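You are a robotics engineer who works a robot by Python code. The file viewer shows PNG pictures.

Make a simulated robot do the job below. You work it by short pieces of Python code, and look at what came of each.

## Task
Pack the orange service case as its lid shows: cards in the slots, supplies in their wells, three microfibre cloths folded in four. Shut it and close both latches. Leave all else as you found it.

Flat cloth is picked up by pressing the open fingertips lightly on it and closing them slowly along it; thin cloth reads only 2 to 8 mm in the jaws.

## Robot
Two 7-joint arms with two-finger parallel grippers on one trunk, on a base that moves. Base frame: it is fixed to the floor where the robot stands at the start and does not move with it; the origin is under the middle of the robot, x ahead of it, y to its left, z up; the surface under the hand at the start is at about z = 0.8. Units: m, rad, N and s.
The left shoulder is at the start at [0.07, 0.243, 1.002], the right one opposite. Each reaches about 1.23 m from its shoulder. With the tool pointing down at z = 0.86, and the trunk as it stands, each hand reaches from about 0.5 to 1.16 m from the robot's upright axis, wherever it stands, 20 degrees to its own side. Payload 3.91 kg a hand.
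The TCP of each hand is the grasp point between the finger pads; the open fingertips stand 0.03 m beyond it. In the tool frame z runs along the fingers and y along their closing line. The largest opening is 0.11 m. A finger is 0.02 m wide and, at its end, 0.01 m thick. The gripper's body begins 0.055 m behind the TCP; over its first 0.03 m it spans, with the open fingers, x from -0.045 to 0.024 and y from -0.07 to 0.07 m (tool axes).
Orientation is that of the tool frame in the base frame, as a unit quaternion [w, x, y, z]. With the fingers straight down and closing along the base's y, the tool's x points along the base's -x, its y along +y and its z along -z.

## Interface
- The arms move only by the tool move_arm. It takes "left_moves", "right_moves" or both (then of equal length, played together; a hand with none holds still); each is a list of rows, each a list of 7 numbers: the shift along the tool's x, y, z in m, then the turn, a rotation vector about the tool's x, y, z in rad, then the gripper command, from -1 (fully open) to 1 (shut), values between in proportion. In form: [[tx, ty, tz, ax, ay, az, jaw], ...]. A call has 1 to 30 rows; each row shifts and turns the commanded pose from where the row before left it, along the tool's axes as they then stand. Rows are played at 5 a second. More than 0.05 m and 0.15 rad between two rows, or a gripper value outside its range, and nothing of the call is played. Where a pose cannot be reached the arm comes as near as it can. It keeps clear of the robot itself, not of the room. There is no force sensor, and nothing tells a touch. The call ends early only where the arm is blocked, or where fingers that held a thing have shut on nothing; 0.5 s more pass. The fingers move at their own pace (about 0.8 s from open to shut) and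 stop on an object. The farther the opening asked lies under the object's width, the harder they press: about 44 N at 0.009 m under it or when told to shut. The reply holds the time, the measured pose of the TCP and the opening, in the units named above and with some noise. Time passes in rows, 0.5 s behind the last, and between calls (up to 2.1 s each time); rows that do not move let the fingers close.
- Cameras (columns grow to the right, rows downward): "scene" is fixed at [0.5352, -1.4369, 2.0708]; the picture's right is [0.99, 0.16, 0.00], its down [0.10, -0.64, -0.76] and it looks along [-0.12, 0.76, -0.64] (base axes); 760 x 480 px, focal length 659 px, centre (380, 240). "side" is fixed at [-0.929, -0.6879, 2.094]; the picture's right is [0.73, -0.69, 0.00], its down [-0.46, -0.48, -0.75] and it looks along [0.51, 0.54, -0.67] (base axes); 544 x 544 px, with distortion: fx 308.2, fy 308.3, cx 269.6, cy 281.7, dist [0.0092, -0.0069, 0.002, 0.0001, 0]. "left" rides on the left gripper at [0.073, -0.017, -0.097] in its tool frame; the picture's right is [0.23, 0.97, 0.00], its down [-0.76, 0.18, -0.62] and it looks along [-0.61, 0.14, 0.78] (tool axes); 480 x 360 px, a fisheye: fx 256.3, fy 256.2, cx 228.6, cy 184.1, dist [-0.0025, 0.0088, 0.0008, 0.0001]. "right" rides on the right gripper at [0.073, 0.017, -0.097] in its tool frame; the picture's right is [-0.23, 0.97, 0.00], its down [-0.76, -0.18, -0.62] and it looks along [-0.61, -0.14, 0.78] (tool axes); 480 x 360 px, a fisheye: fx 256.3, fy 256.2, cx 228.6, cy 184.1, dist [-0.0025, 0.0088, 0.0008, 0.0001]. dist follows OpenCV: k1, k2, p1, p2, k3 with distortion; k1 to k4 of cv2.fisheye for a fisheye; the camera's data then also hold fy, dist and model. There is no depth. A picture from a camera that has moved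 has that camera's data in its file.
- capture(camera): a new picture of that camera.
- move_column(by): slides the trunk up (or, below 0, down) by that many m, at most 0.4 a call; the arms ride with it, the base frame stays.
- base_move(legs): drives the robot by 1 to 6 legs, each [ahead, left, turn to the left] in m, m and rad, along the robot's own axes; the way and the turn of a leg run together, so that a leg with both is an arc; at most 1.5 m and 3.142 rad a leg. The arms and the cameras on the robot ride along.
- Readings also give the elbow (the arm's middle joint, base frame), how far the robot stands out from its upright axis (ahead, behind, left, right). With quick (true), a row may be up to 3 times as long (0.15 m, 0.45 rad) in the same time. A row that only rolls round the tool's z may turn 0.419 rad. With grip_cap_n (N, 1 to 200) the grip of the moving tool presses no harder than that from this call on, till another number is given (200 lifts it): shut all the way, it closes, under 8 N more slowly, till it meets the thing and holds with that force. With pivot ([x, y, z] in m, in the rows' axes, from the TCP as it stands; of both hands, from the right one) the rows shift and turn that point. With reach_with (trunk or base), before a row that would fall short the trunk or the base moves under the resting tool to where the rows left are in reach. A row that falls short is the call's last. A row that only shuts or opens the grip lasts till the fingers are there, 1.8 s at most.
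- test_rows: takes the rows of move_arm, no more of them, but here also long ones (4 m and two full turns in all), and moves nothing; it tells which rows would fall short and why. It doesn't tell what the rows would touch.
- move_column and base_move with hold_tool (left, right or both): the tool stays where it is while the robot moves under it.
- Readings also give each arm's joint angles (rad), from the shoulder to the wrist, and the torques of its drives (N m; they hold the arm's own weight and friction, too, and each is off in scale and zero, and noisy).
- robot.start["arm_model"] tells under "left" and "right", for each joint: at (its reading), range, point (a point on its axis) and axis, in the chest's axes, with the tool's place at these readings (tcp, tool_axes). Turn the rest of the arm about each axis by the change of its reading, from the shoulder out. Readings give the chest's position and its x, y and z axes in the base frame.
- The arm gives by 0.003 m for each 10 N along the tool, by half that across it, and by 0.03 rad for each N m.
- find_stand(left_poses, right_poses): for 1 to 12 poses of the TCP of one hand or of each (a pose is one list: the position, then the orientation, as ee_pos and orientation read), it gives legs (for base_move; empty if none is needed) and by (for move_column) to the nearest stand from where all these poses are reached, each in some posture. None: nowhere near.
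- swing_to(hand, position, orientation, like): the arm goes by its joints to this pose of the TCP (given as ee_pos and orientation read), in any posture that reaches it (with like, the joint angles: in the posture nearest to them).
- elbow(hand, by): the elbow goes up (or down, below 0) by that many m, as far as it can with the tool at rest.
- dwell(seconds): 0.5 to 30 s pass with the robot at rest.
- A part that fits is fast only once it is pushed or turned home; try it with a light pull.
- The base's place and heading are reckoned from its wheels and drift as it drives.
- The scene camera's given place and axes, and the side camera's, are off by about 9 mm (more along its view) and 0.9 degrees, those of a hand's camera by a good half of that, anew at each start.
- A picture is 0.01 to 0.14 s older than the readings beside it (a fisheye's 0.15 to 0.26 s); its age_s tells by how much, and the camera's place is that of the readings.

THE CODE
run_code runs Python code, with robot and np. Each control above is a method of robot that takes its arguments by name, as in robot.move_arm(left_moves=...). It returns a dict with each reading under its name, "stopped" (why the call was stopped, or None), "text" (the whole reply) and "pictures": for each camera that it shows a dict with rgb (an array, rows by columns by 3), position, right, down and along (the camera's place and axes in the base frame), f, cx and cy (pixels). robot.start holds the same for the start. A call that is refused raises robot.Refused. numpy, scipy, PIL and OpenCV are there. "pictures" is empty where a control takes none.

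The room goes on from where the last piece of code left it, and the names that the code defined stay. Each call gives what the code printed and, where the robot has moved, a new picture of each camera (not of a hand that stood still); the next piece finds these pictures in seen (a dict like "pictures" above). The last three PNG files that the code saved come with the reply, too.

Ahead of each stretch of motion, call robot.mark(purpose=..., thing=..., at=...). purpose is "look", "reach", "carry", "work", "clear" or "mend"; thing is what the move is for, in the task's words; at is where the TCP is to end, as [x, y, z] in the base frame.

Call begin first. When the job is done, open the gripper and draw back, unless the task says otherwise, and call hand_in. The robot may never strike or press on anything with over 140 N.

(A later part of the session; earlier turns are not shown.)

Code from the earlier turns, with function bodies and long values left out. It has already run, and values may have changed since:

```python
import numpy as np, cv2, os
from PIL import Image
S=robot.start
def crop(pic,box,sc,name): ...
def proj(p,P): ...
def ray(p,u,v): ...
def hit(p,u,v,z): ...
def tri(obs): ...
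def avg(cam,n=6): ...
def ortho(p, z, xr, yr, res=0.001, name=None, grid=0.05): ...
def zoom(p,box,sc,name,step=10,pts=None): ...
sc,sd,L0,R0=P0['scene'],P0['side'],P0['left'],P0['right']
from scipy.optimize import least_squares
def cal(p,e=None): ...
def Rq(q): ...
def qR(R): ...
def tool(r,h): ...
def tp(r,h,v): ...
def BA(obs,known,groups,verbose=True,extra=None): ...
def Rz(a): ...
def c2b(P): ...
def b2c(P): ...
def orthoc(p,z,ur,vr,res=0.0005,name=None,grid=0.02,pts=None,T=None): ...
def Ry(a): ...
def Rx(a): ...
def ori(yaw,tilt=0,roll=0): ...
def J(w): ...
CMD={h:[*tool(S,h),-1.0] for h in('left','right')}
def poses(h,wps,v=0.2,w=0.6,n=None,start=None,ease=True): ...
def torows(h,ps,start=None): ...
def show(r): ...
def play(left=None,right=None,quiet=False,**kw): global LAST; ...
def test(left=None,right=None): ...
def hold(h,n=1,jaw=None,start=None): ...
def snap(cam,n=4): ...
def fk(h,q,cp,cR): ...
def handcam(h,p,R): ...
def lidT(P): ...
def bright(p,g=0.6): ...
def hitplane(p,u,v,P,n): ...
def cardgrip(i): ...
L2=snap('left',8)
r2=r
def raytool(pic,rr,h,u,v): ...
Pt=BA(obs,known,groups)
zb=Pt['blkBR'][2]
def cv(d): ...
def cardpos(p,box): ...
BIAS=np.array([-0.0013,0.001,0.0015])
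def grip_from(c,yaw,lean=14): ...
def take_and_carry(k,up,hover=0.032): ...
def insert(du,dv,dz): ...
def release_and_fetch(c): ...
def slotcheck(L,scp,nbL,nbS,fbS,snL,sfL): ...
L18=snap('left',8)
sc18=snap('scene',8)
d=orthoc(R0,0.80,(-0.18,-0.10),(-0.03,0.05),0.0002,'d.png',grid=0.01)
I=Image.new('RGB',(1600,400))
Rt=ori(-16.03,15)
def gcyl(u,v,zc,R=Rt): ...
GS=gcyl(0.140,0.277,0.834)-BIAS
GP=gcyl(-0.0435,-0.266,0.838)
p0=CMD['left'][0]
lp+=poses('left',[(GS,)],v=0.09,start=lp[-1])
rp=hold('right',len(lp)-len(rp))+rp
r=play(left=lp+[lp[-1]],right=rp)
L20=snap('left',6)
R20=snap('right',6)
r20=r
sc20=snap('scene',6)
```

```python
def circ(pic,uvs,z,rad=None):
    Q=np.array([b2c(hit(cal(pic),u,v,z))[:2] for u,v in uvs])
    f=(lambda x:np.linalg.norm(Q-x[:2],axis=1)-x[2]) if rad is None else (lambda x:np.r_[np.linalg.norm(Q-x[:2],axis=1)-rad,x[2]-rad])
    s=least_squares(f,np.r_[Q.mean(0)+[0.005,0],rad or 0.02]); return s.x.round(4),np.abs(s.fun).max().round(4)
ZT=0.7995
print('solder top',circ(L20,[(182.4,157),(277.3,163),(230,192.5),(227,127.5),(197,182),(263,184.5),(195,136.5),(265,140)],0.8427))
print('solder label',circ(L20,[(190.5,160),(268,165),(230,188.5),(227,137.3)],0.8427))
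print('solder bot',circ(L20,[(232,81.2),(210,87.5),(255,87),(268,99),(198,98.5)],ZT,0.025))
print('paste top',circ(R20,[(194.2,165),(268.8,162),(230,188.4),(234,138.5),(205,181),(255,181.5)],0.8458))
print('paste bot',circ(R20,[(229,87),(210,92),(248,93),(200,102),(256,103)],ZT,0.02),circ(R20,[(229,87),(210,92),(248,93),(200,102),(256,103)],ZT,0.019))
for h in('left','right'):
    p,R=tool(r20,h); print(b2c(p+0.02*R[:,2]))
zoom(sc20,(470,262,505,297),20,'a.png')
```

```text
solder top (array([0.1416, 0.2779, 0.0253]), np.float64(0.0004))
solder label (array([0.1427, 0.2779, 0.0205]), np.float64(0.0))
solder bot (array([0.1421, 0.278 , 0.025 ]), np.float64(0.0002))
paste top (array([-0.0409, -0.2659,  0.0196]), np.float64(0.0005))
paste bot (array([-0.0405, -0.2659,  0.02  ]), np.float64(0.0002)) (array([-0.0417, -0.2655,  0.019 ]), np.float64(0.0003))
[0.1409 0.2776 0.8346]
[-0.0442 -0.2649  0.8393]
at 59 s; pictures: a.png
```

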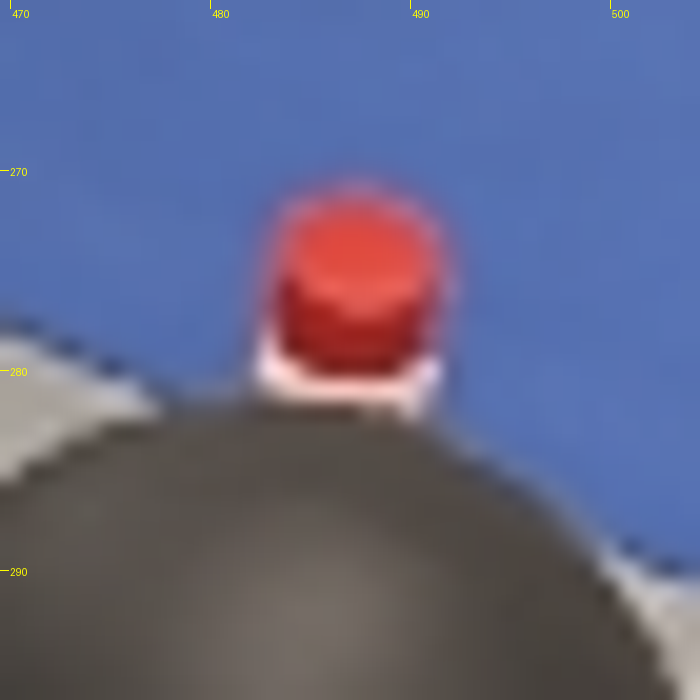

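```python
GP2=CMD['right'][0]+cv([0.003,-0.001,0])
r=play(left=[(CMD['left'][0],Rt,J(0.062))]+hold('left',3,1.0),right=[(GP2,Rt,J(0.052))]+[(GP2,Rt,1.0)]*3,grip_cap_n=20)
GS=CMD['left'][0].copy()
WS=GS+cv([0.048-0.1419,-0.0115-0.278,0.005])
robot.mark(purpose='carry',thing='solder',at=WS.tolist())
lp=poses('left',[(GS+cv([-0.003,0,0.055]),),(GS+cv([-0.035,-0.07,0.08]),),(WS+cv([0.005,0.05,0.075]),),(WS+[0,0,0.05],),(WS+[0,0,0.024],)],v=0.18)
r=play(left=lp+[lp[-1]])
L21=snap('left',6); r21=r; sc21=snap('scene',6)
zoom(bright(L21,.7),(140,30,340,210),5,'a.png'); zoom(sc21,(535,280,590,335),14,'b.png')
```

```text
t=61.3 stopped=None
 left p=[0.9715 0.0102 0.8545] case=[0.1354 0.2776 0.8545] err=[-0.6  1.4  2.7] rot=[ 0.09  0.13 -0.16] w=0.0490
 right p=[ 0.6461 -0.4619  0.8589] case=[-0.047  -0.266   0.8589] err=[-1.   1.3  1.6] rot=[-0.12  0.05  0.1 ] w=0.0389
t=64.4 stopped=None
 left p=[ 0.8014 -0.2432  0.8827] case=[ 0.0419 -0.0129  0.8827] err=[-0.5  0.3  1.9] rot=[ 0.12  0.24 -0.05] w=0.0490
 right p=[ 0.6459 -0.4621  0.8589] case=[-0.0471 -0.2663  0.8589] err=[-1.2  1.1  1.6] rot=[-0.11  0.05  0.21] w=0.0389
at 64 s; pictures: scene, right, left, side, a.png, b.png
```

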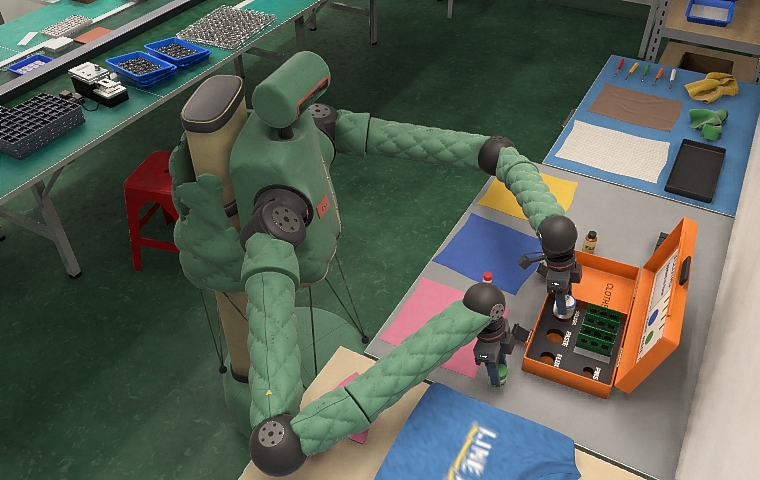

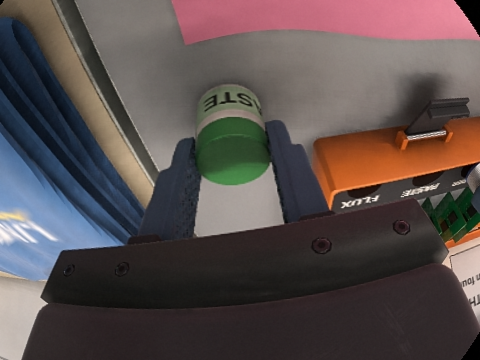

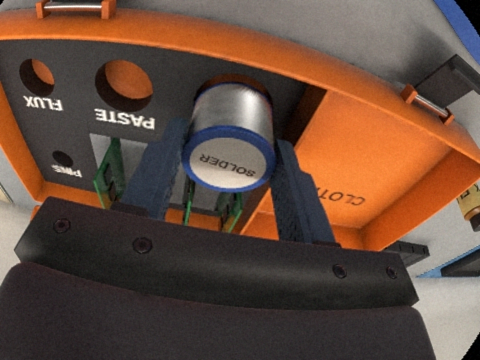

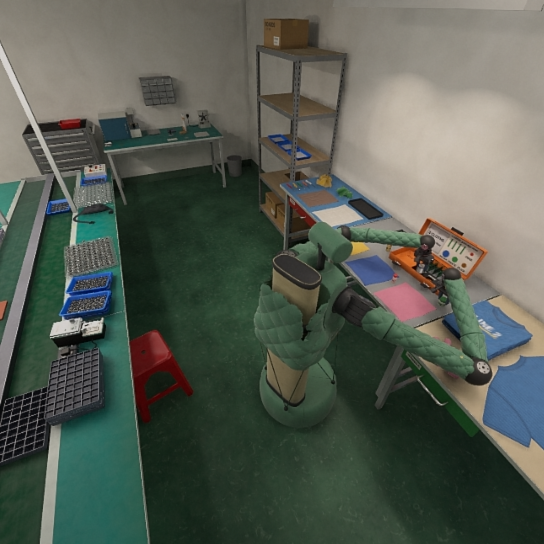

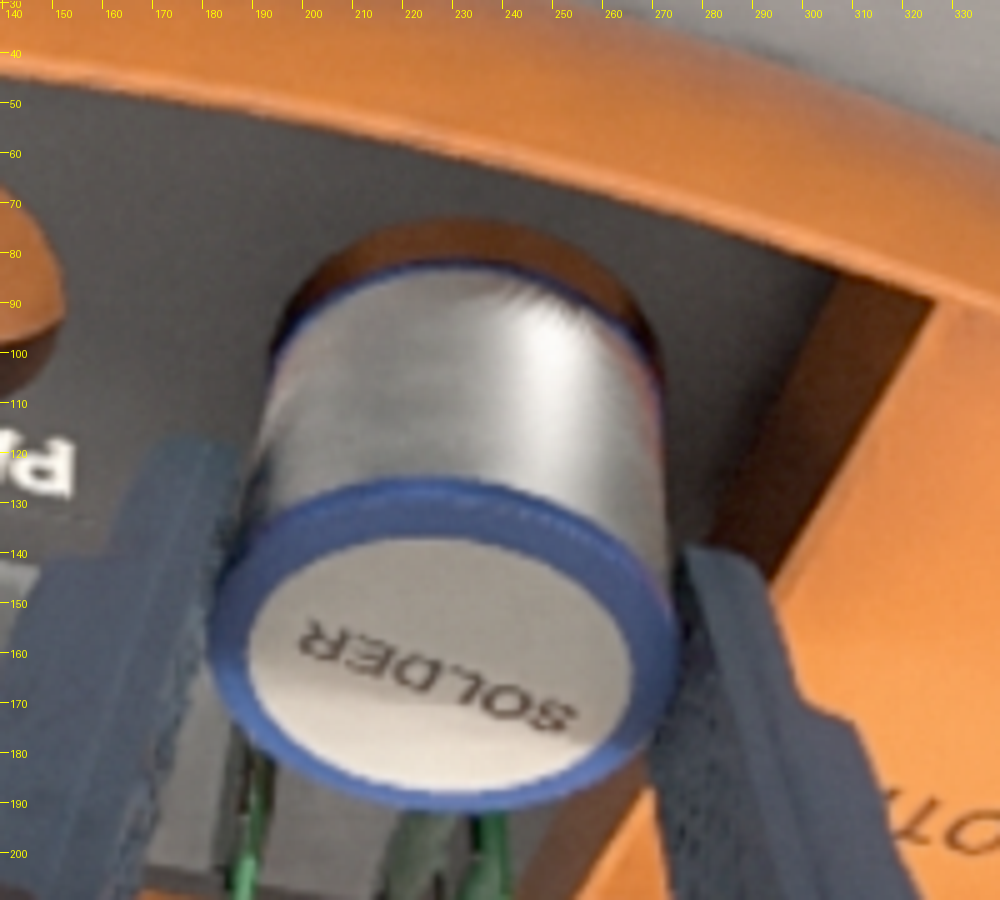

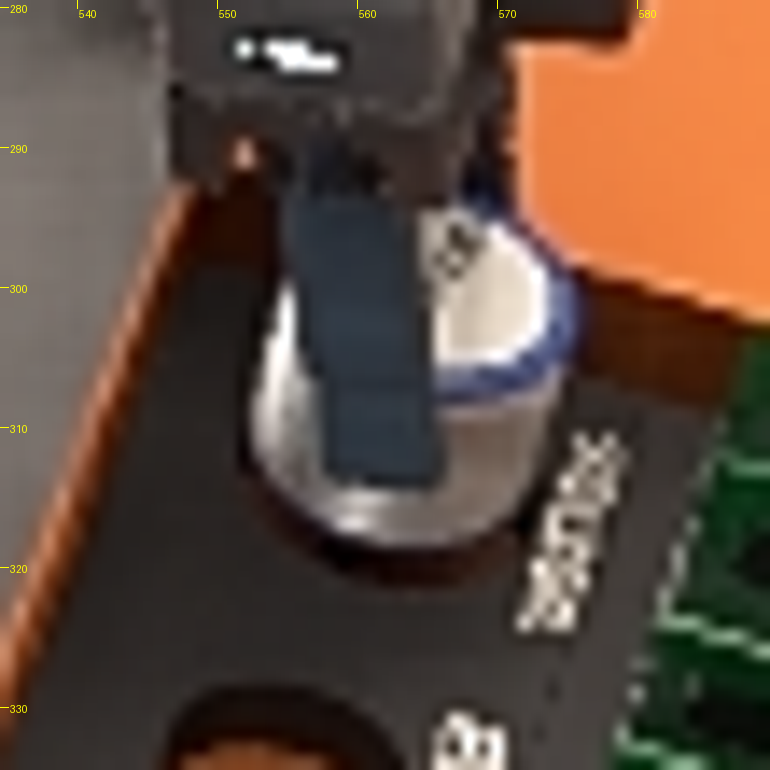

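```python
zbot=ZT+(r21['left_ee_pos'][2]-r20['left_ee_pos'][2])
a=circ(L21,[(231,81.2),(209,87),(254,87.3),(267,99),(197,98.5)],zbot,0.025); b=circ(L21,[(232,73),(210,78),(254,79),(267,91),(198,88.5),(194,99),(272,102)],zb,0.027)
print(zbot,a,b,circ(L21,[(232,73),(210,78),(254,79),(267,91),(198,88.5),(194,99),(272,102)],zb))
orthoc(L21,zb,(0.0,0.17),(-0.2,0.04),0.00025,'a.png',grid=0.01)
```

```text
0.8283 (array([ 0.0484, -0.0131,  0.025 ]), np.float64(0.0001)) (array([ 0.0494, -0.0132,  0.027 ]), np.float64(0.0007)) (array([ 0.0484, -0.0134,  0.0263]), np.float64(0.0002))
at 64 s; pictures: a.png
```

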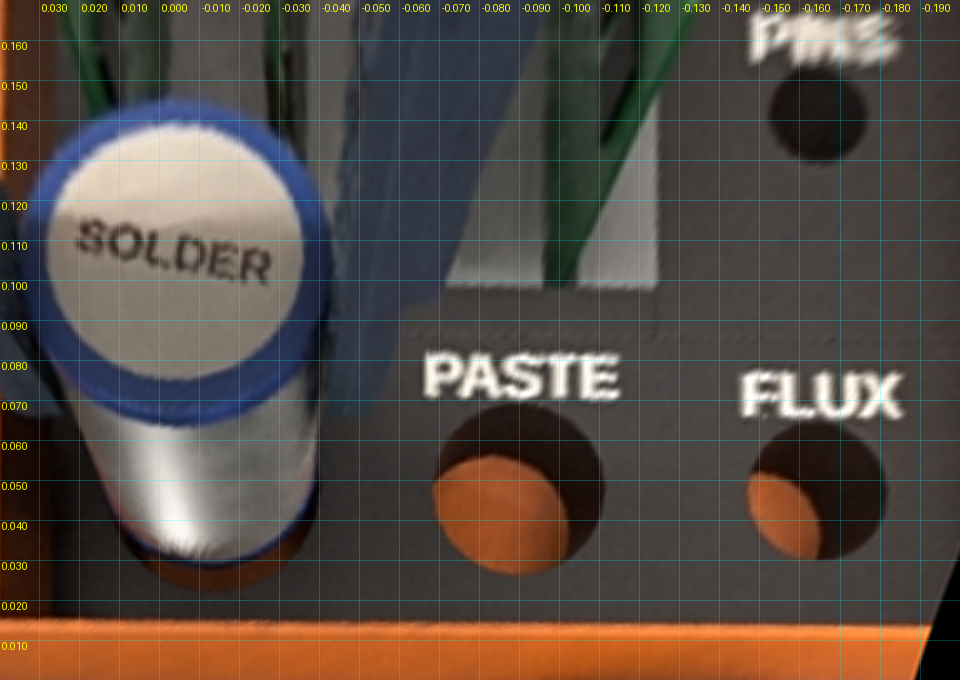

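```python
T=CMD['left'][0]+cv([0.0004,0,-0.0255])
r=play(left=poses('left',[(T,)],v=0.03)); print(r['left_joint torques'],r21['left_joint torques'])
L22=snap('left',4); sc22=snap('scene',6)
zoom(bright(L22,.7),(140,30,340,210),4,'a.png'); zoom(sc22,(535,280,590,335),12,'b.png')
```

```text
t=65.7 stopped=None
 left p=[ 0.8021 -0.2426  0.8585] case=[ 0.0424 -0.0122  0.8585] err=[-0.2  1.   3.2] rot=[-0.01  0.15 -0.03] w=0.0490
 right p=[ 0.646  -0.462   0.8589] case=[-0.047  -0.2661  0.8589] err=[-1.1  1.2  1.6] rot=[-0.09  0.17  0.21] w=0.0389
[52.8, -2.47, 21.28, 3.06, 0.03, 0.24, -0.35] [54.18, -3.43, 22.76, 3.45, -0.43, 0.16, 0.1]
at 66 s; pictures: scene, left, side, a.png, b.png
```

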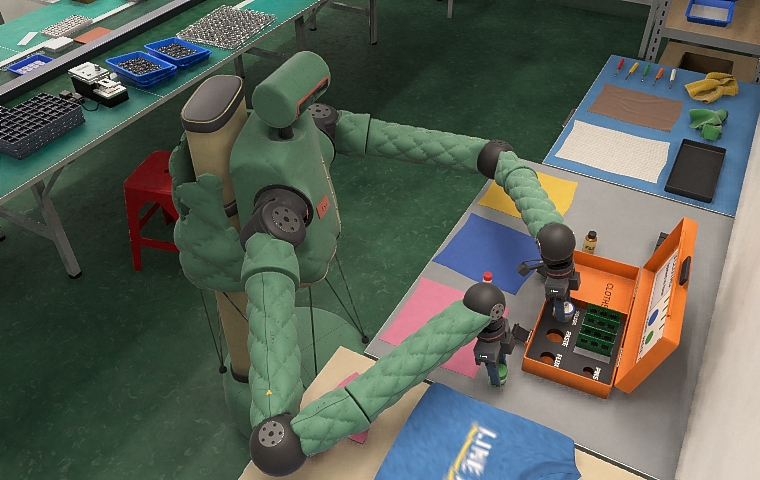

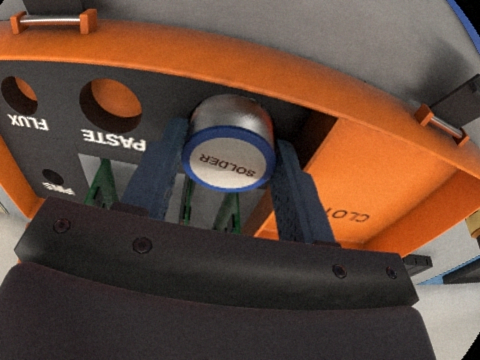

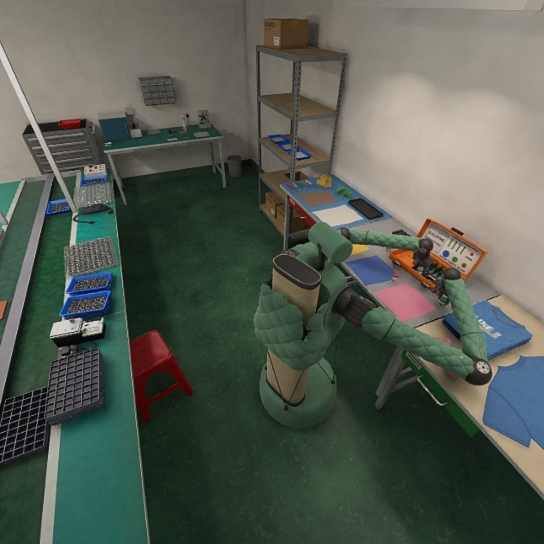

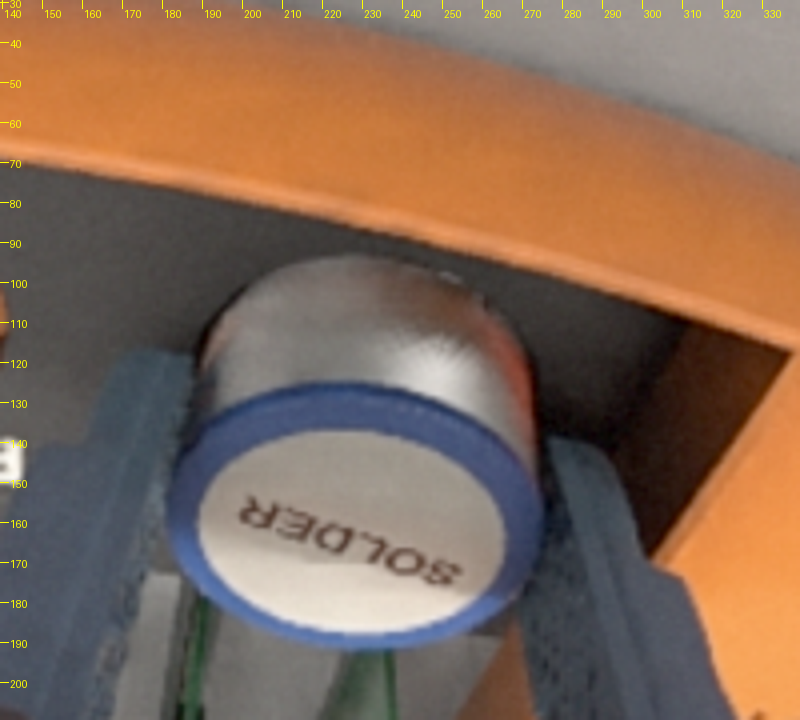

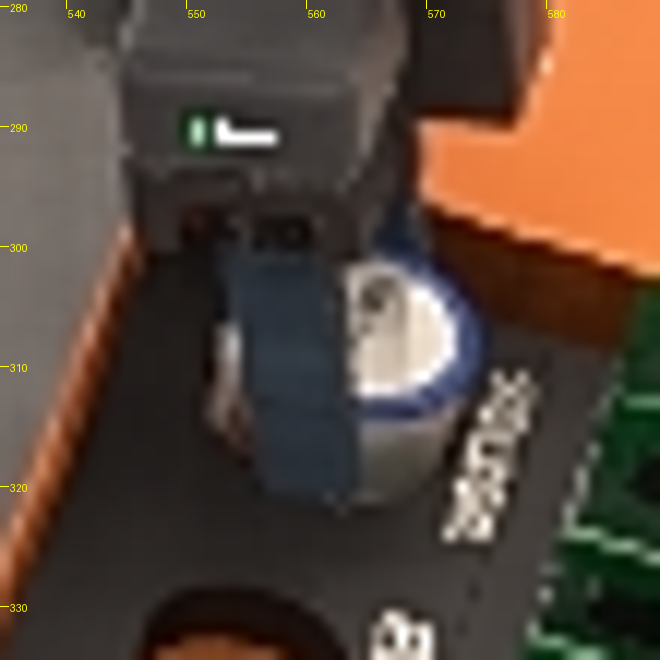

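```python
p0=CMD['left'][0]
robot.mark(purpose='clear',thing='solder',at=(p0+[0,0,0.05]).tolist())
r=play(left=hold('left',1,J(0.057)),quiet=True)
GF=gcyl(0.0575,0.274,0.838)-BIAS
lp=poses('left',[(p0+[0,0,0.04],),(c2b([0.045,0.06,0.925]),),(GF+cv([0,-0.04,0.07]),Rt,J(0.054)),(GF+[0,0,0.045],)],v=0.2)
lp+=poses('left',[(GF,)],v=0.09,start=lp[-1])
GP=CMD['right'][0].copy(); WP=GP+cv([0.048+0.0407,-0.0885+0.2659,0.005])
rp=poses('right',[(GP+[0,0,0.05],),(GP+cv([0.02,0.04,0.075]),),(WP+cv([-0.01,-0.03,0.07]),),(WP+[0,0,0.05],),(WP+[0,0,0.024],)],v=0.15)
rp=hold('right',3)+rp
print(len(lp),len(rp)); test(left=lp,right=rp)
print(min(np.linalg.norm(a[0]-b[0]) for a,b in zip(lp,rp)))
robot.mark(purpose='carry',thing='paste',at=WP.tolist())
r=play(left=lp,right=rp+[rp[-1]])
L23=snap('left',6); R23=snap('right',6); r23=r; sc23=snap('scene',6)
zoom(bright(L23,.8),(140,40,340,240),4,'a.png'); zoom(bright(R23,.7),(140,40,340,220),5,'b.png'); zoom(sc23,(530,300,585,355),12,'c.png')
```

```text
13 15
every row is in reach
0.2694013971082566
t=69.9 stopped=None
 left p=[0.8913 0.0302 0.8579] case=[0.0528 0.2747 0.8579] err=[-0.7  1.5  2.1] rot=[ 0.19  0.   -0.17] w=0.0540
 right p=[ 0.7801 -0.3157  0.8881] case=[ 0.0414 -0.0885  0.8881] err=[-1.2  1.5  1.8] rot=[-0.1   0.16  0.1 ] w=0.0389
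at 70 s; pictures: scene, right, left, side, a.png, b.png, c.png
```

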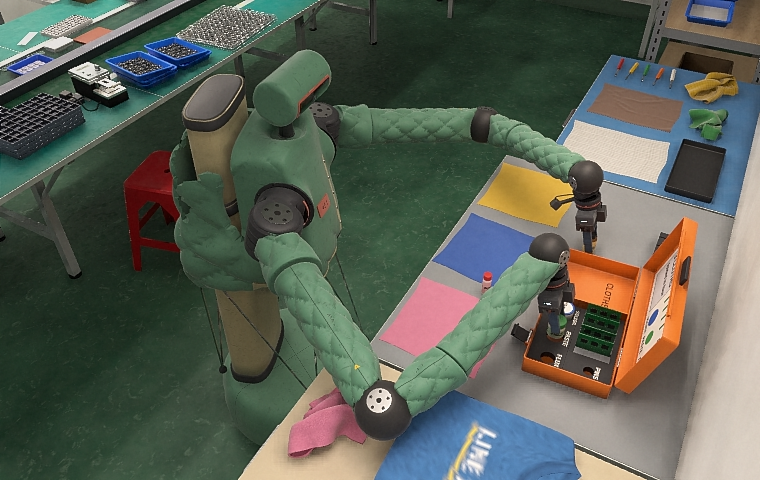

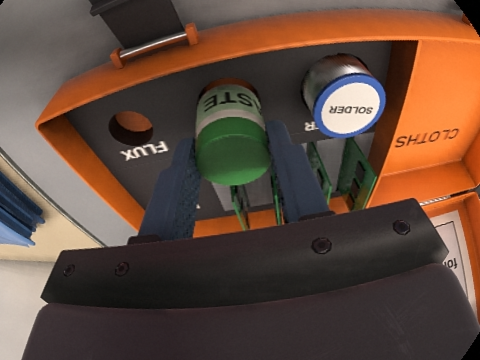

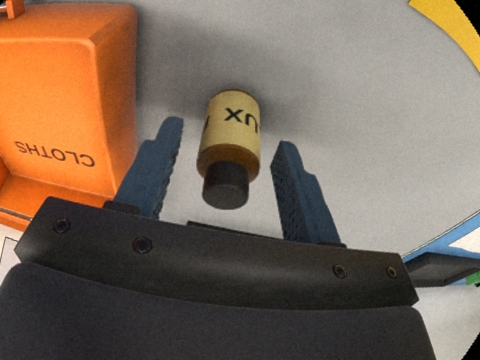

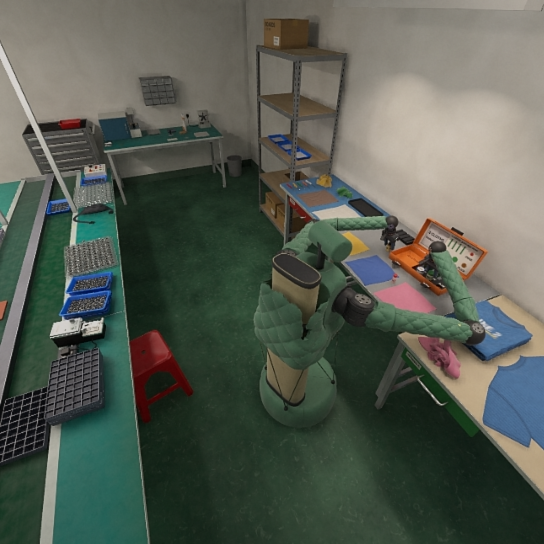

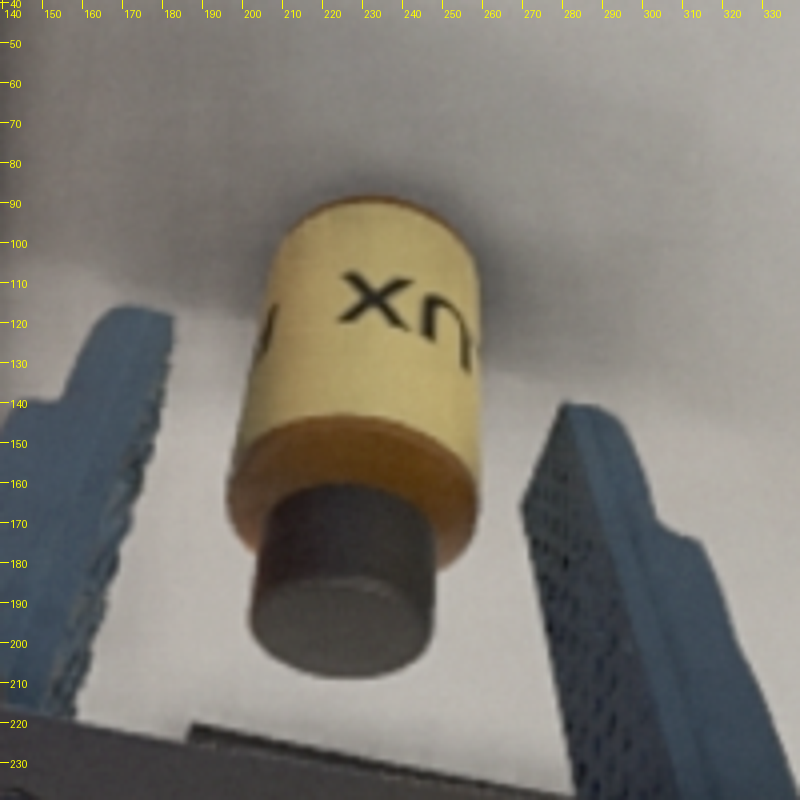

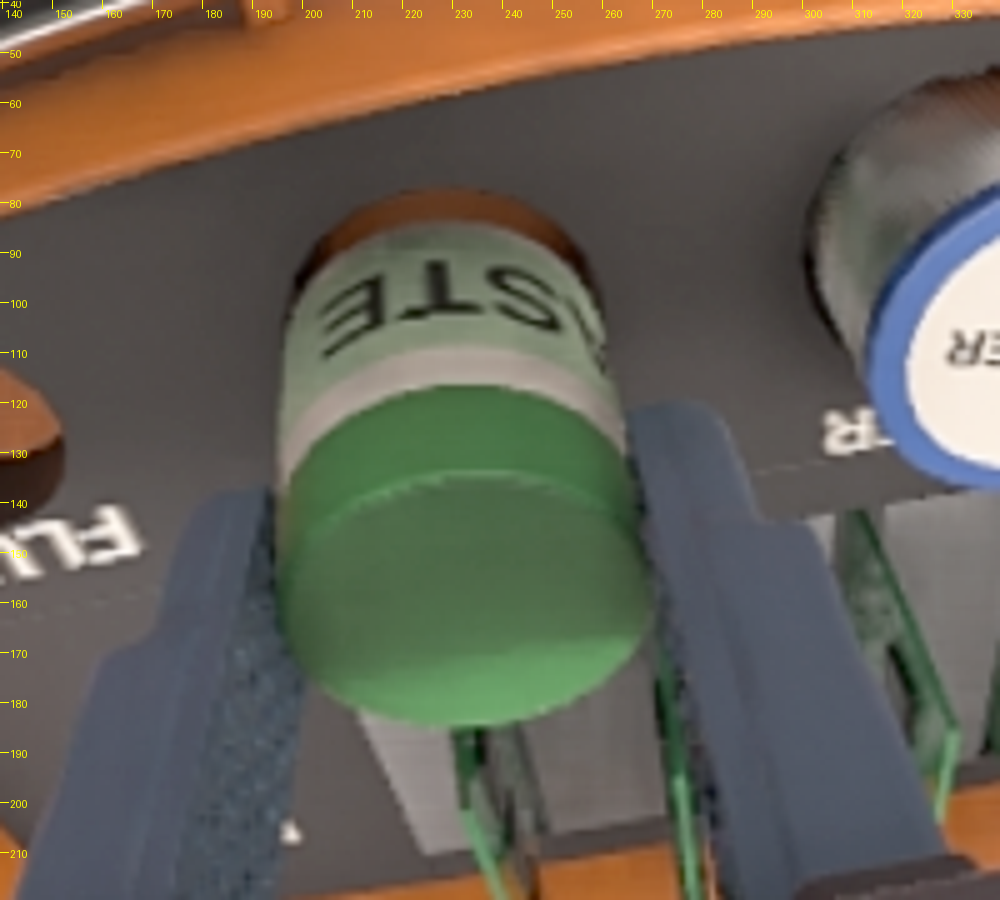

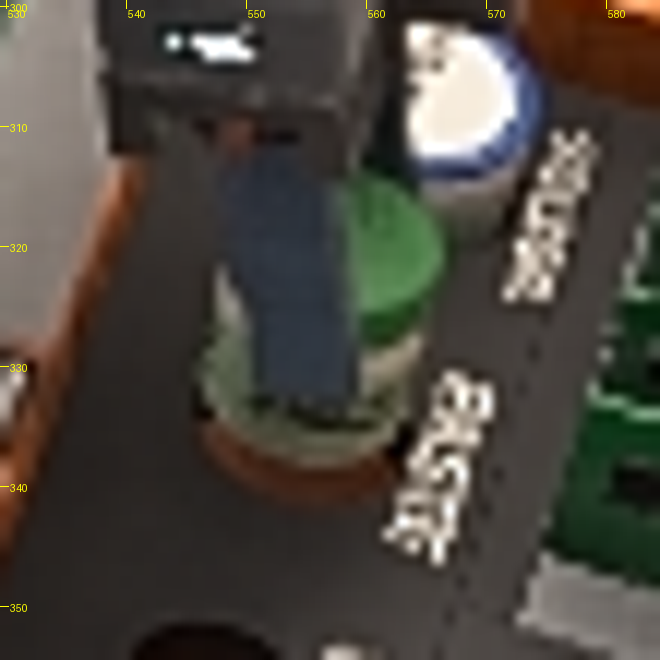

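```python
print([x['right_elbow'] for x in (S,r20,r21,r23)],r23['right_joint angles'],r23['left_elbow'],r23['chest position'])
zbot=ZT+(r23['right_ee_pos'][2]-r21['right_ee_pos'][2])
print(circ(R23,[(229,83.3),(210,88.5),(248,89),(200,98.5),(257,99.5)],zbot,0.02),circ(R23,[(229,77),(210,82),(247,81.5),(200,92),(257,92)],zb,0.0217),circ(R23,[(229,77),(210,82),(247,81.5),(200,92),(257,92)],zb))
print('flux well by R',circ(R23,[(152.5,130),(131,110),(109,126),(135,146.5)],zb))
print('flux',circ(L23,[(232,88.2),(217,92),(248,93),(209,100),(257,103)],ZT,0.016),circ(L23,[(201.7,194),(248,194),(226,209),(225,184)],0.8682))
p,R=tool(r23,'left'); print(b2c(p+0.02*R[:,2]))
PIN,e=tri([(cal(sc23),487.5,274.3),(cal(sd),395,274.4)]); print(b2c(PIN),e)
zoom(sc23,(470,262,505,302),16,'a.png')
```

```text
[[0.216, -0.759, 0.924], [0.218, -0.758, 0.923], [0.22, -0.757, 0.922], [0.407, -0.662, 0.936]] [1.325, 0.946, -1.103, 1.918, -1.874, 1.763, -1.991] [0.565, 0.453, 0.937] [0.0107, -0.0019, 1.002]
(array([ 0.048 , -0.0886,  0.02  ]), np.float64(0.0001)) (array([ 0.0501, -0.0884,  0.0217]), np.float64(0.0003)) (array([ 0.0493, -0.0882,  0.0211]), np.float64(0.0001))
flux well by R (array([ 0.0499, -0.1627,  0.0175]), np.float64(0.0007))
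flux (array([0.0576, 0.2738, 0.016 ]), np.float64(0.0004)) (array([0.0578, 0.2741, 0.0108]), np.float64(0.0004))
[0.058  0.2746 0.8386]
[-0.1573  0.0027  0.8643] [array([-0.,  0.]), array([-0., -0.])]
at 70 s; pictures: a.png
```

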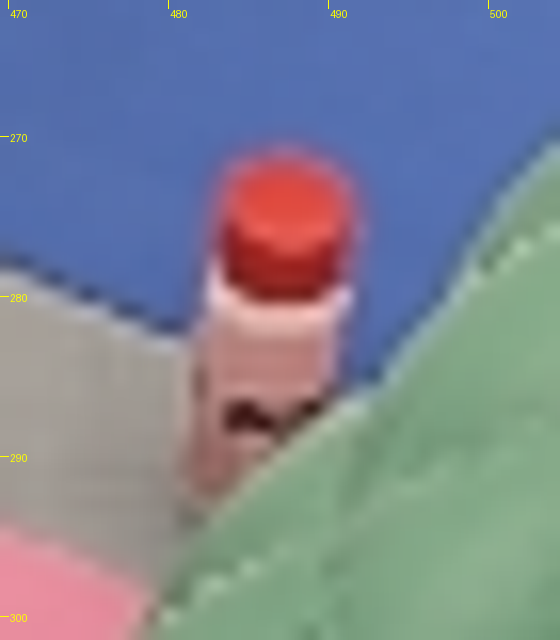

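```python
T=CMD['right'][0]+cv([0.0013,0.0003,-0.0255]); A=CMD['right'][0]+cv([0.0013,0.0003,-0.004])
GF=CMD['left'][0]+cv([-0.0002,-0.0006,0])
rp=[(A,Rt,1.0)]; rp+=poses('right',[(T,)],v=0.03,start=rp[-1])
lp=[(GF,Rt,J(0.044))]+[(GF,Rt,1.0)]*3
r=play(left=lp,right=rp); print(r['right_joint torques'],r23['right_joint torques'])
R24=snap('right',4); sc24=snap('scene',6); r24=r
zoom(bright(R24,.7),(140,40,340,220),4,'a.png'); zoom(sc24,(530,300,585,355),12,'b.png')
```

```text
t=71.6 stopped=None
 left p=[0.8907 0.0287 0.8579] case=[0.0526 0.2731 0.8579] err=[-0.9  0.5  2.1] rot=[-0.14  0.05 -0.01] w=0.0310
 right p=[ 0.782  -0.3159  0.8629] case=[ 0.0433 -0.0882  0.8629] err=[-0.6  1.4  2.1] rot=[-0.09  0.17  0.21] w=0.0389
[38.76, 8.89, 16.56, 3.58, -0.48, -0.25, 0.19] [41.41, 8.98, 17.02, 2.5, -0.45, -0.32, 0.13]
at 72 s; pictures: scene, right, left, side, a.png, b.png
```

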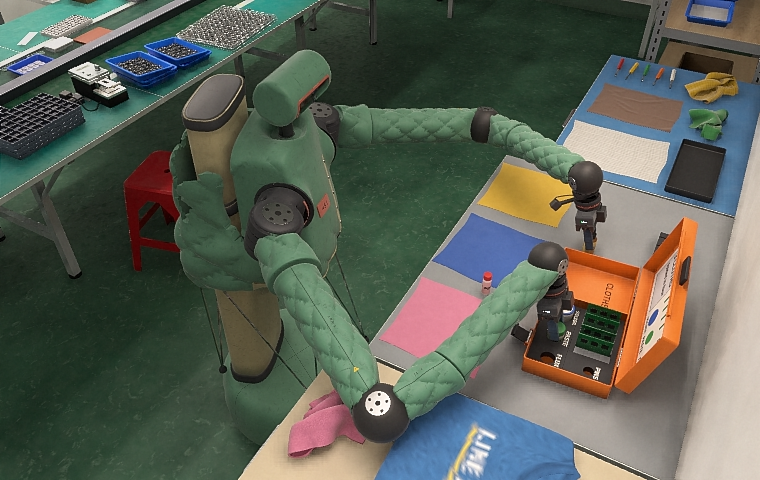

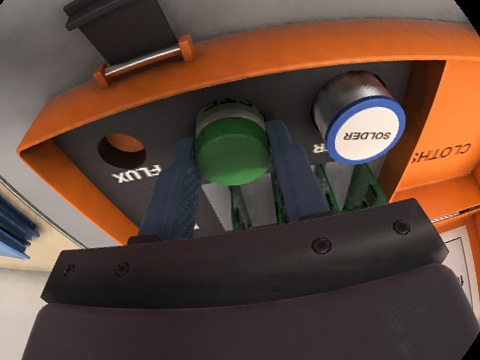

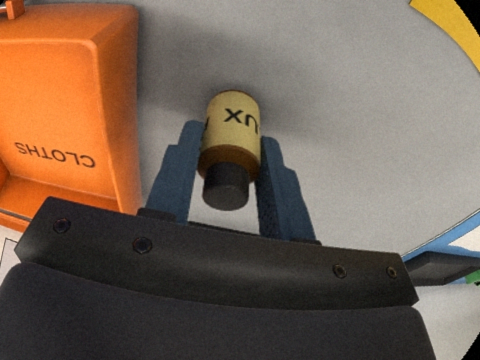

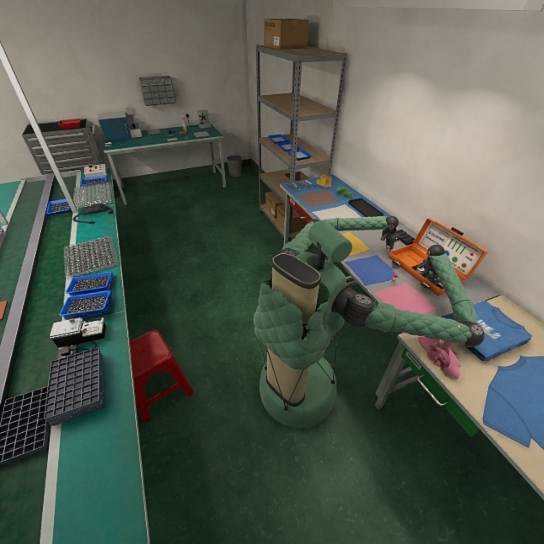

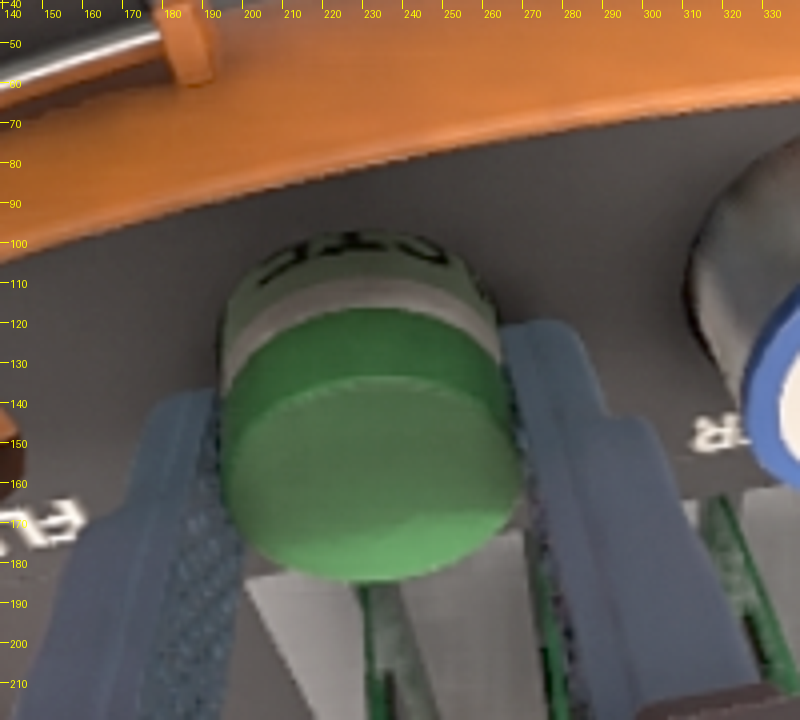

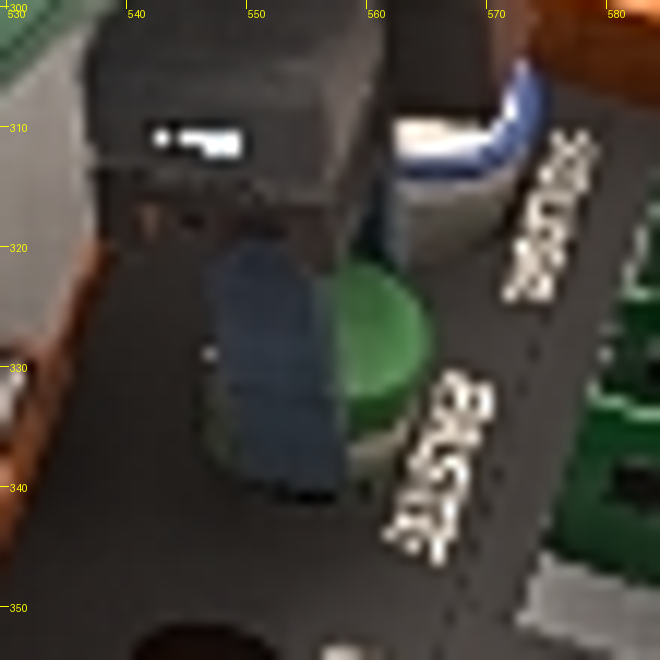

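```python
RB=np.array([-0.001,0.0013,0.0016])
p0=CMD['right'][0]
robot.mark(purpose='clear',thing='paste',at=(p0+[0,0,0.05]).tolist())
r=play(right=hold('right',1,J(0.05)),quiet=True)
GN=gcyl(-0.154,0.006,0.842)-RB
rp=poses('right',[(p0+[0,0,0.04],),(c2b([-0.02,-0.065,0.925]),),(GN+cv([0.03,-0.015,0.07]),),(GN+[0,0,0.045],)],v=0.18)
rp+=poses('right',[(GN,)],v=0.09,start=rp[-1])
test(right=rp)
robot.mark(purpose='reach',thing='pins',at=GN.tolist())
r=play(right=rp+[rp[-1]]); print(r['right_elbow'])
R25=snap('right',6); r25=r; sc25=snap('scene',6)
zoom(bright(R25,.8),(140,40,340,220),5,'a.png')
```

```text
every row is in reach
t=74.9 stopped=None
 left p=[0.8913 0.0291 0.8582] case=[0.0531 0.2736 0.8582] err=[-0.3  0.9  2.4] rot=[-0.25  0.07  0.  ] w=0.0310
 right p=[ 0.6132 -0.1701  0.8608] case=[-0.1592  0.0054  0.8608] err=[-1.2  0.7  1.1] rot=[-0.09  0.17  0.21] w=0.0497
[0.442, -0.636, 0.97]
at 75 s; pictures: scene, right, side, a.png
```

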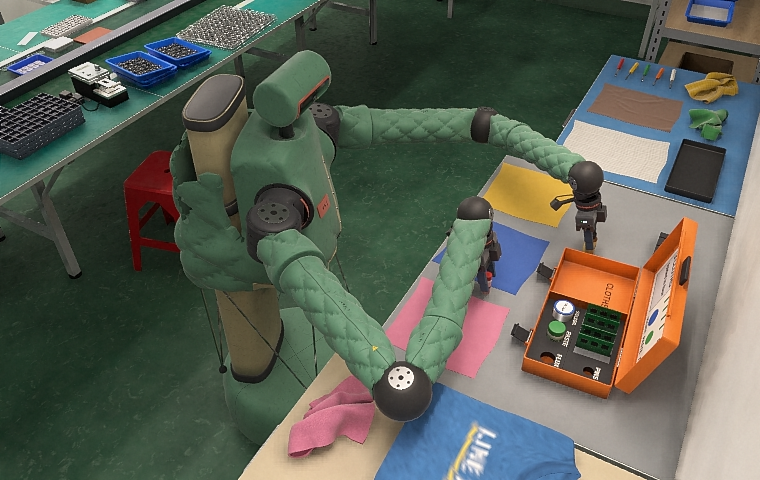

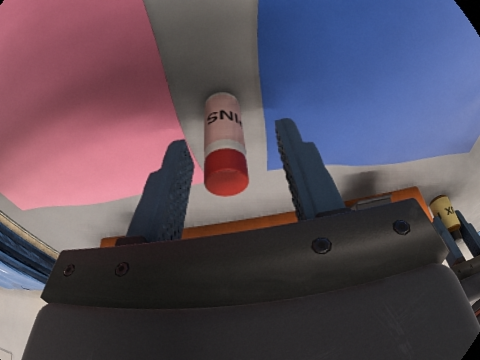

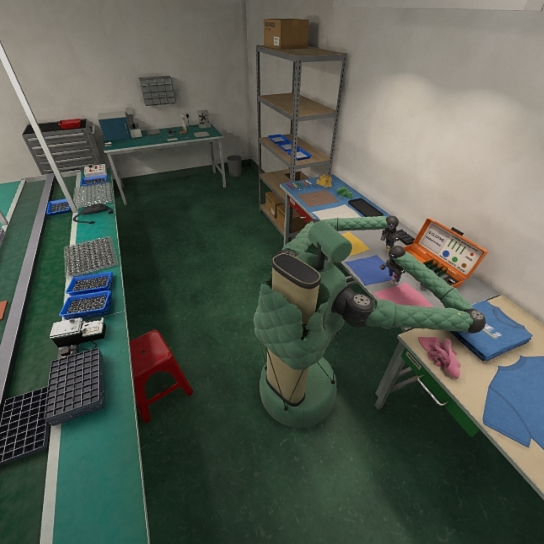

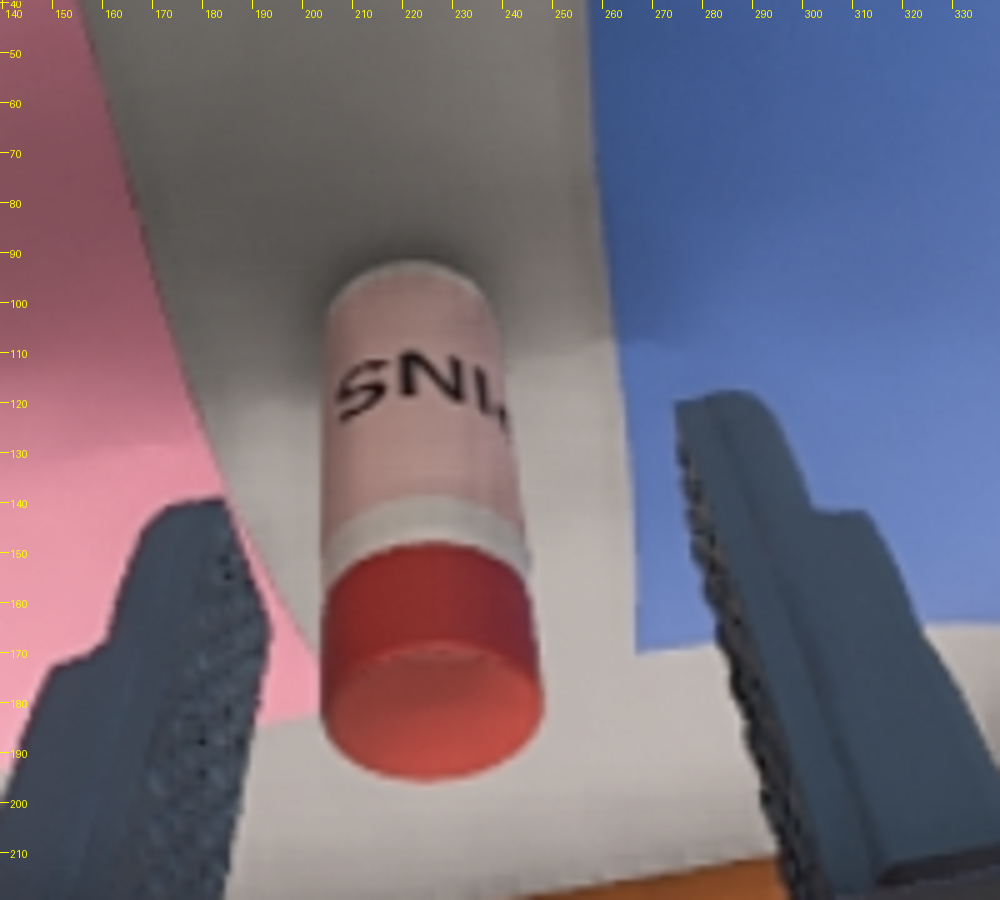

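```python
cb=circ(R25,[(222,91.3),(212,94),(232,94.5),(206,101),(238,102)],ZT,0.011); print(cb,[circ(R25,[(203.8,182),(248.3,180),(226,195.7),(228,167.8)],z) for z in(0.855,0.86,0.864)])
c=cb[0]; p,R=tool(r25,'right'); g=b2c(p+0.02*R[:,2]); print(g)
d=np.array([c[0]-g[0],c[1]-g[1],0]); print(d)
assert np.abs(d).max()<0.008
GN=CMD['right'][0]+cv(d)
r=play(right=[(GN,Rt,J(0.036))]+[(GN,Rt,1.0)]*3,grip_cap_n=15); r26=r
WN=GN+cv([0.1425-c[0],-0.1635-c[1],0.005])
robot.mark(purpose='carry',thing='pins',at=WN.tolist())
rp=poses('right',[(GN+cv([0.01,-0.005,0.05]),),(GN+cv([0.09,-0.08,0.082]),),(WN+cv([-0.05,0.005,0.075]),),(WN+[0,0,0.05],),(WN+[0,0,0.024],)],v=0.18)
r=play(right=rp+[rp[-1]]); print(r['right_elbow'])
R27=snap('right',6); r27=r; sc27=snap('scene',6)
zoom(bright(R27,.7),(170,50,290,210),6,'a.png'); zoom(sc27,(565,335,615,390),12,'b.png')
```

```text
(array([-0.1557,  0.0019,  0.011 ]), np.float64(0.0003)) [(array([-0.1465, -0.    ,  0.0119]), np.float64(0.0002)), (array([-0.153 ,  0.0012,  0.0111]), np.float64(0.0002)), (array([-0.1582,  0.0022,  0.0105]), np.float64(0.0002))]
[-0.154   0.0054  0.8415]
[-0.0017 -0.0035  0.    ]
t=77.8 stopped=None
 left p=[0.8913 0.0291 0.8583] case=[0.0531 0.2736 0.8583] err=[-0.3  0.9  2.5] rot=[-0.23  0.07  0.11] w=0.0310
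 right p=[ 0.6108 -0.1731  0.8614] case=[-0.1606  0.0018  0.8614] err=[-1.   0.6  1.7] rot=[0.1  0.02 0.07] w=0.0212
t=81.1 stopped=None
 left p=[0.8913 0.0293 0.8583] case=[0.0531 0.2738 0.8583] err=[-0.3  1.1  2.5] rot=[-0.25  0.07  0.  ] w=0.0310
 right p=[ 0.8522 -0.4143  0.8908] case=[ 0.138  -0.1634  0.8908] err=[-0.6  0.7  2.1] rot=[0.01 0.04 0.2 ] w=0.0212
[0.392, -0.6779, 0.982]
at 81 s; pictures: scene, right, side, a.png, b.png
```

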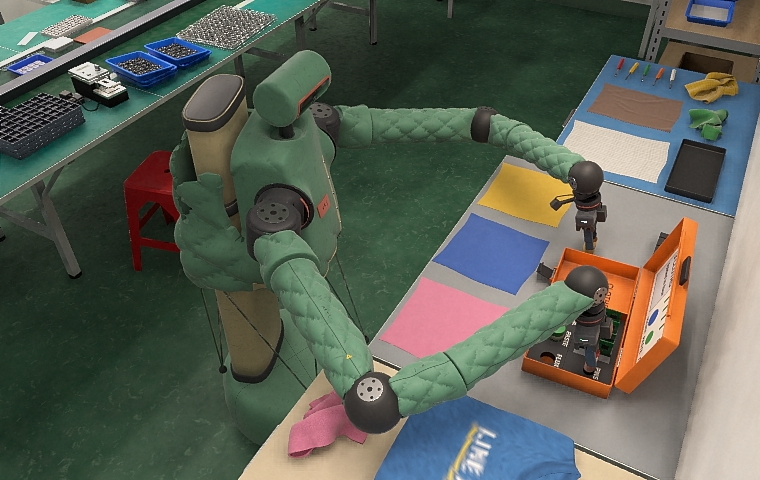

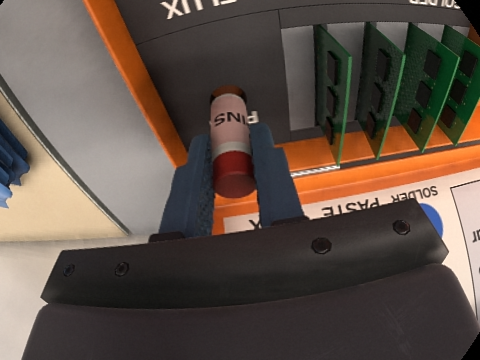

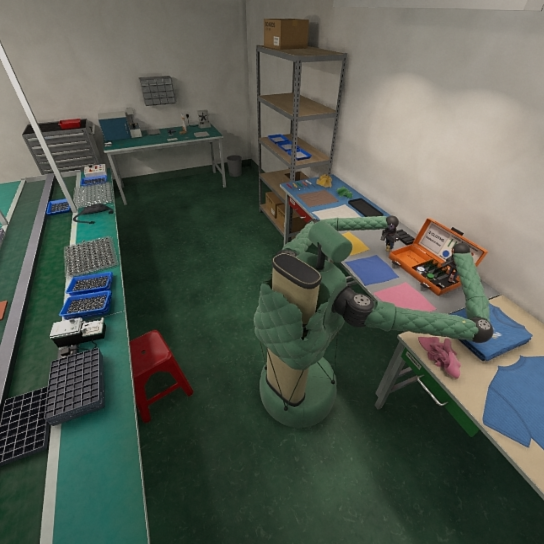

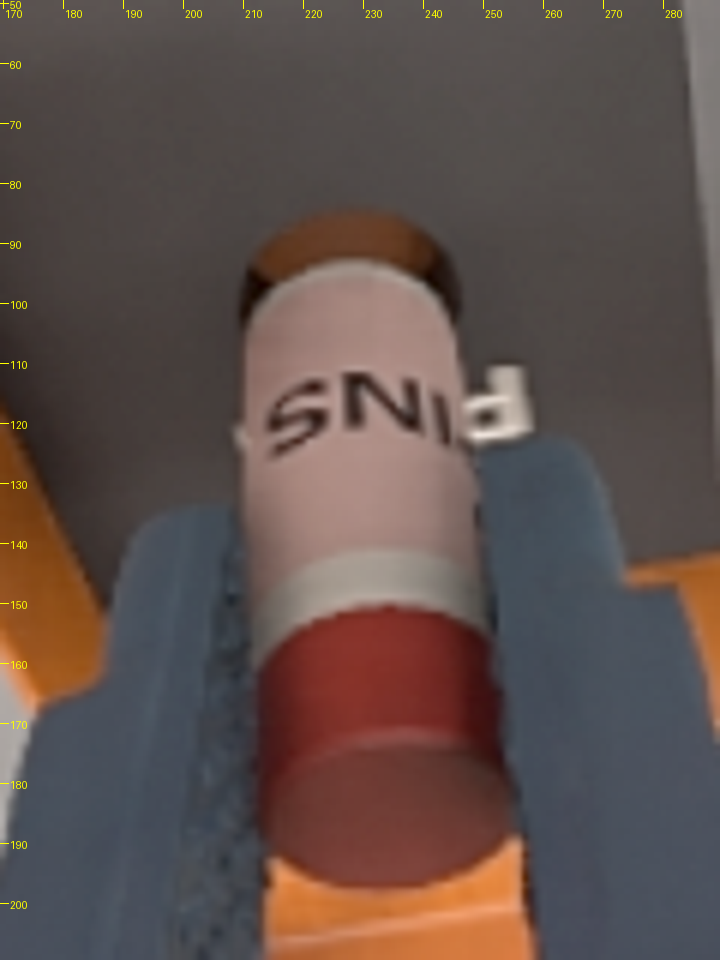

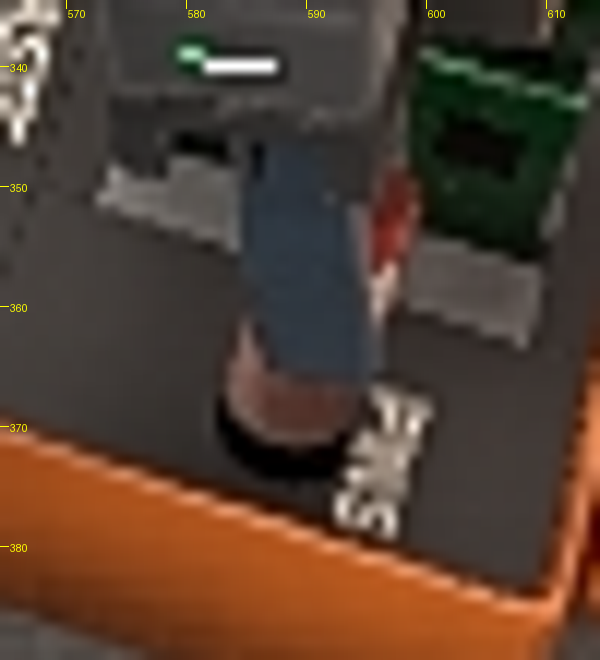

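```python
zbot=ZT+(r27['right_ee_pos'][2]-r26['right_ee_pos'][2])
a=circ(R27,[(228.5,92.3),(219,94.7),(238,95.3),(212,102),(244,103)],zbot,0.011); b=circ(R27,[(228,84.2),(218,86.5),(238,87),(211,93.5),(244.5,94),(209.2,101),(246.2,101)],zb); print(zbot,a,b)
d=b[0][:2]-a[0][:2]; print(d); assert np.abs(d).max()<0.003
T=CMD['right'][0]+cv([d[0],d[1],-0.026]); A=CMD['right'][0]+cv([d[0],d[1],-0.004])
rp=[(A,Rt,1.0)]; rp+=poses('right',[(T,)],v=0.03,start=rp[-1])
r=play(right=rp); print(r['right_joint torques'],r27['right_joint torques'])
R28=snap('right',4); sc28=snap('scene',6); r28=r
zoom(bright(R28,.7),(170,50,290,210),4,'a.png')
orthoc(sc28,0.8,(-0.38,0.05),(-0.33,0.68),0.0007,'b.png',grid=0.05)
```

```text
0.8289 (array([ 0.1439, -0.1633,  0.011 ]), np.float64(0.0002)) (array([ 0.1446, -0.1631,  0.0125]), np.float64(0.0003))
[0.0007 0.0002]
t=82.7 stopped=None
 left p=[0.8913 0.0292 0.8583] case=[0.0531 0.2737 0.8583] err=[-0.3  1.   2.5] rot=[-0.12  0.05  0.1 ] w=0.0310
 right p=[ 0.8526 -0.4135  0.8656] case=[ 0.1381 -0.1625  0.8656] err=[-0.9  1.5  2.9] rot=[-0.01 -0.09  0.21] w=0.0212
[39.22, 6.63, 15.62, 2.2, -0.33, 0.28, 0.08] [42.51, 4.41, 17.08, 1.81, -0.46, -0.47, 0.12]
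at 83 s; pictures: scene, right, side, a.png, b.png
```

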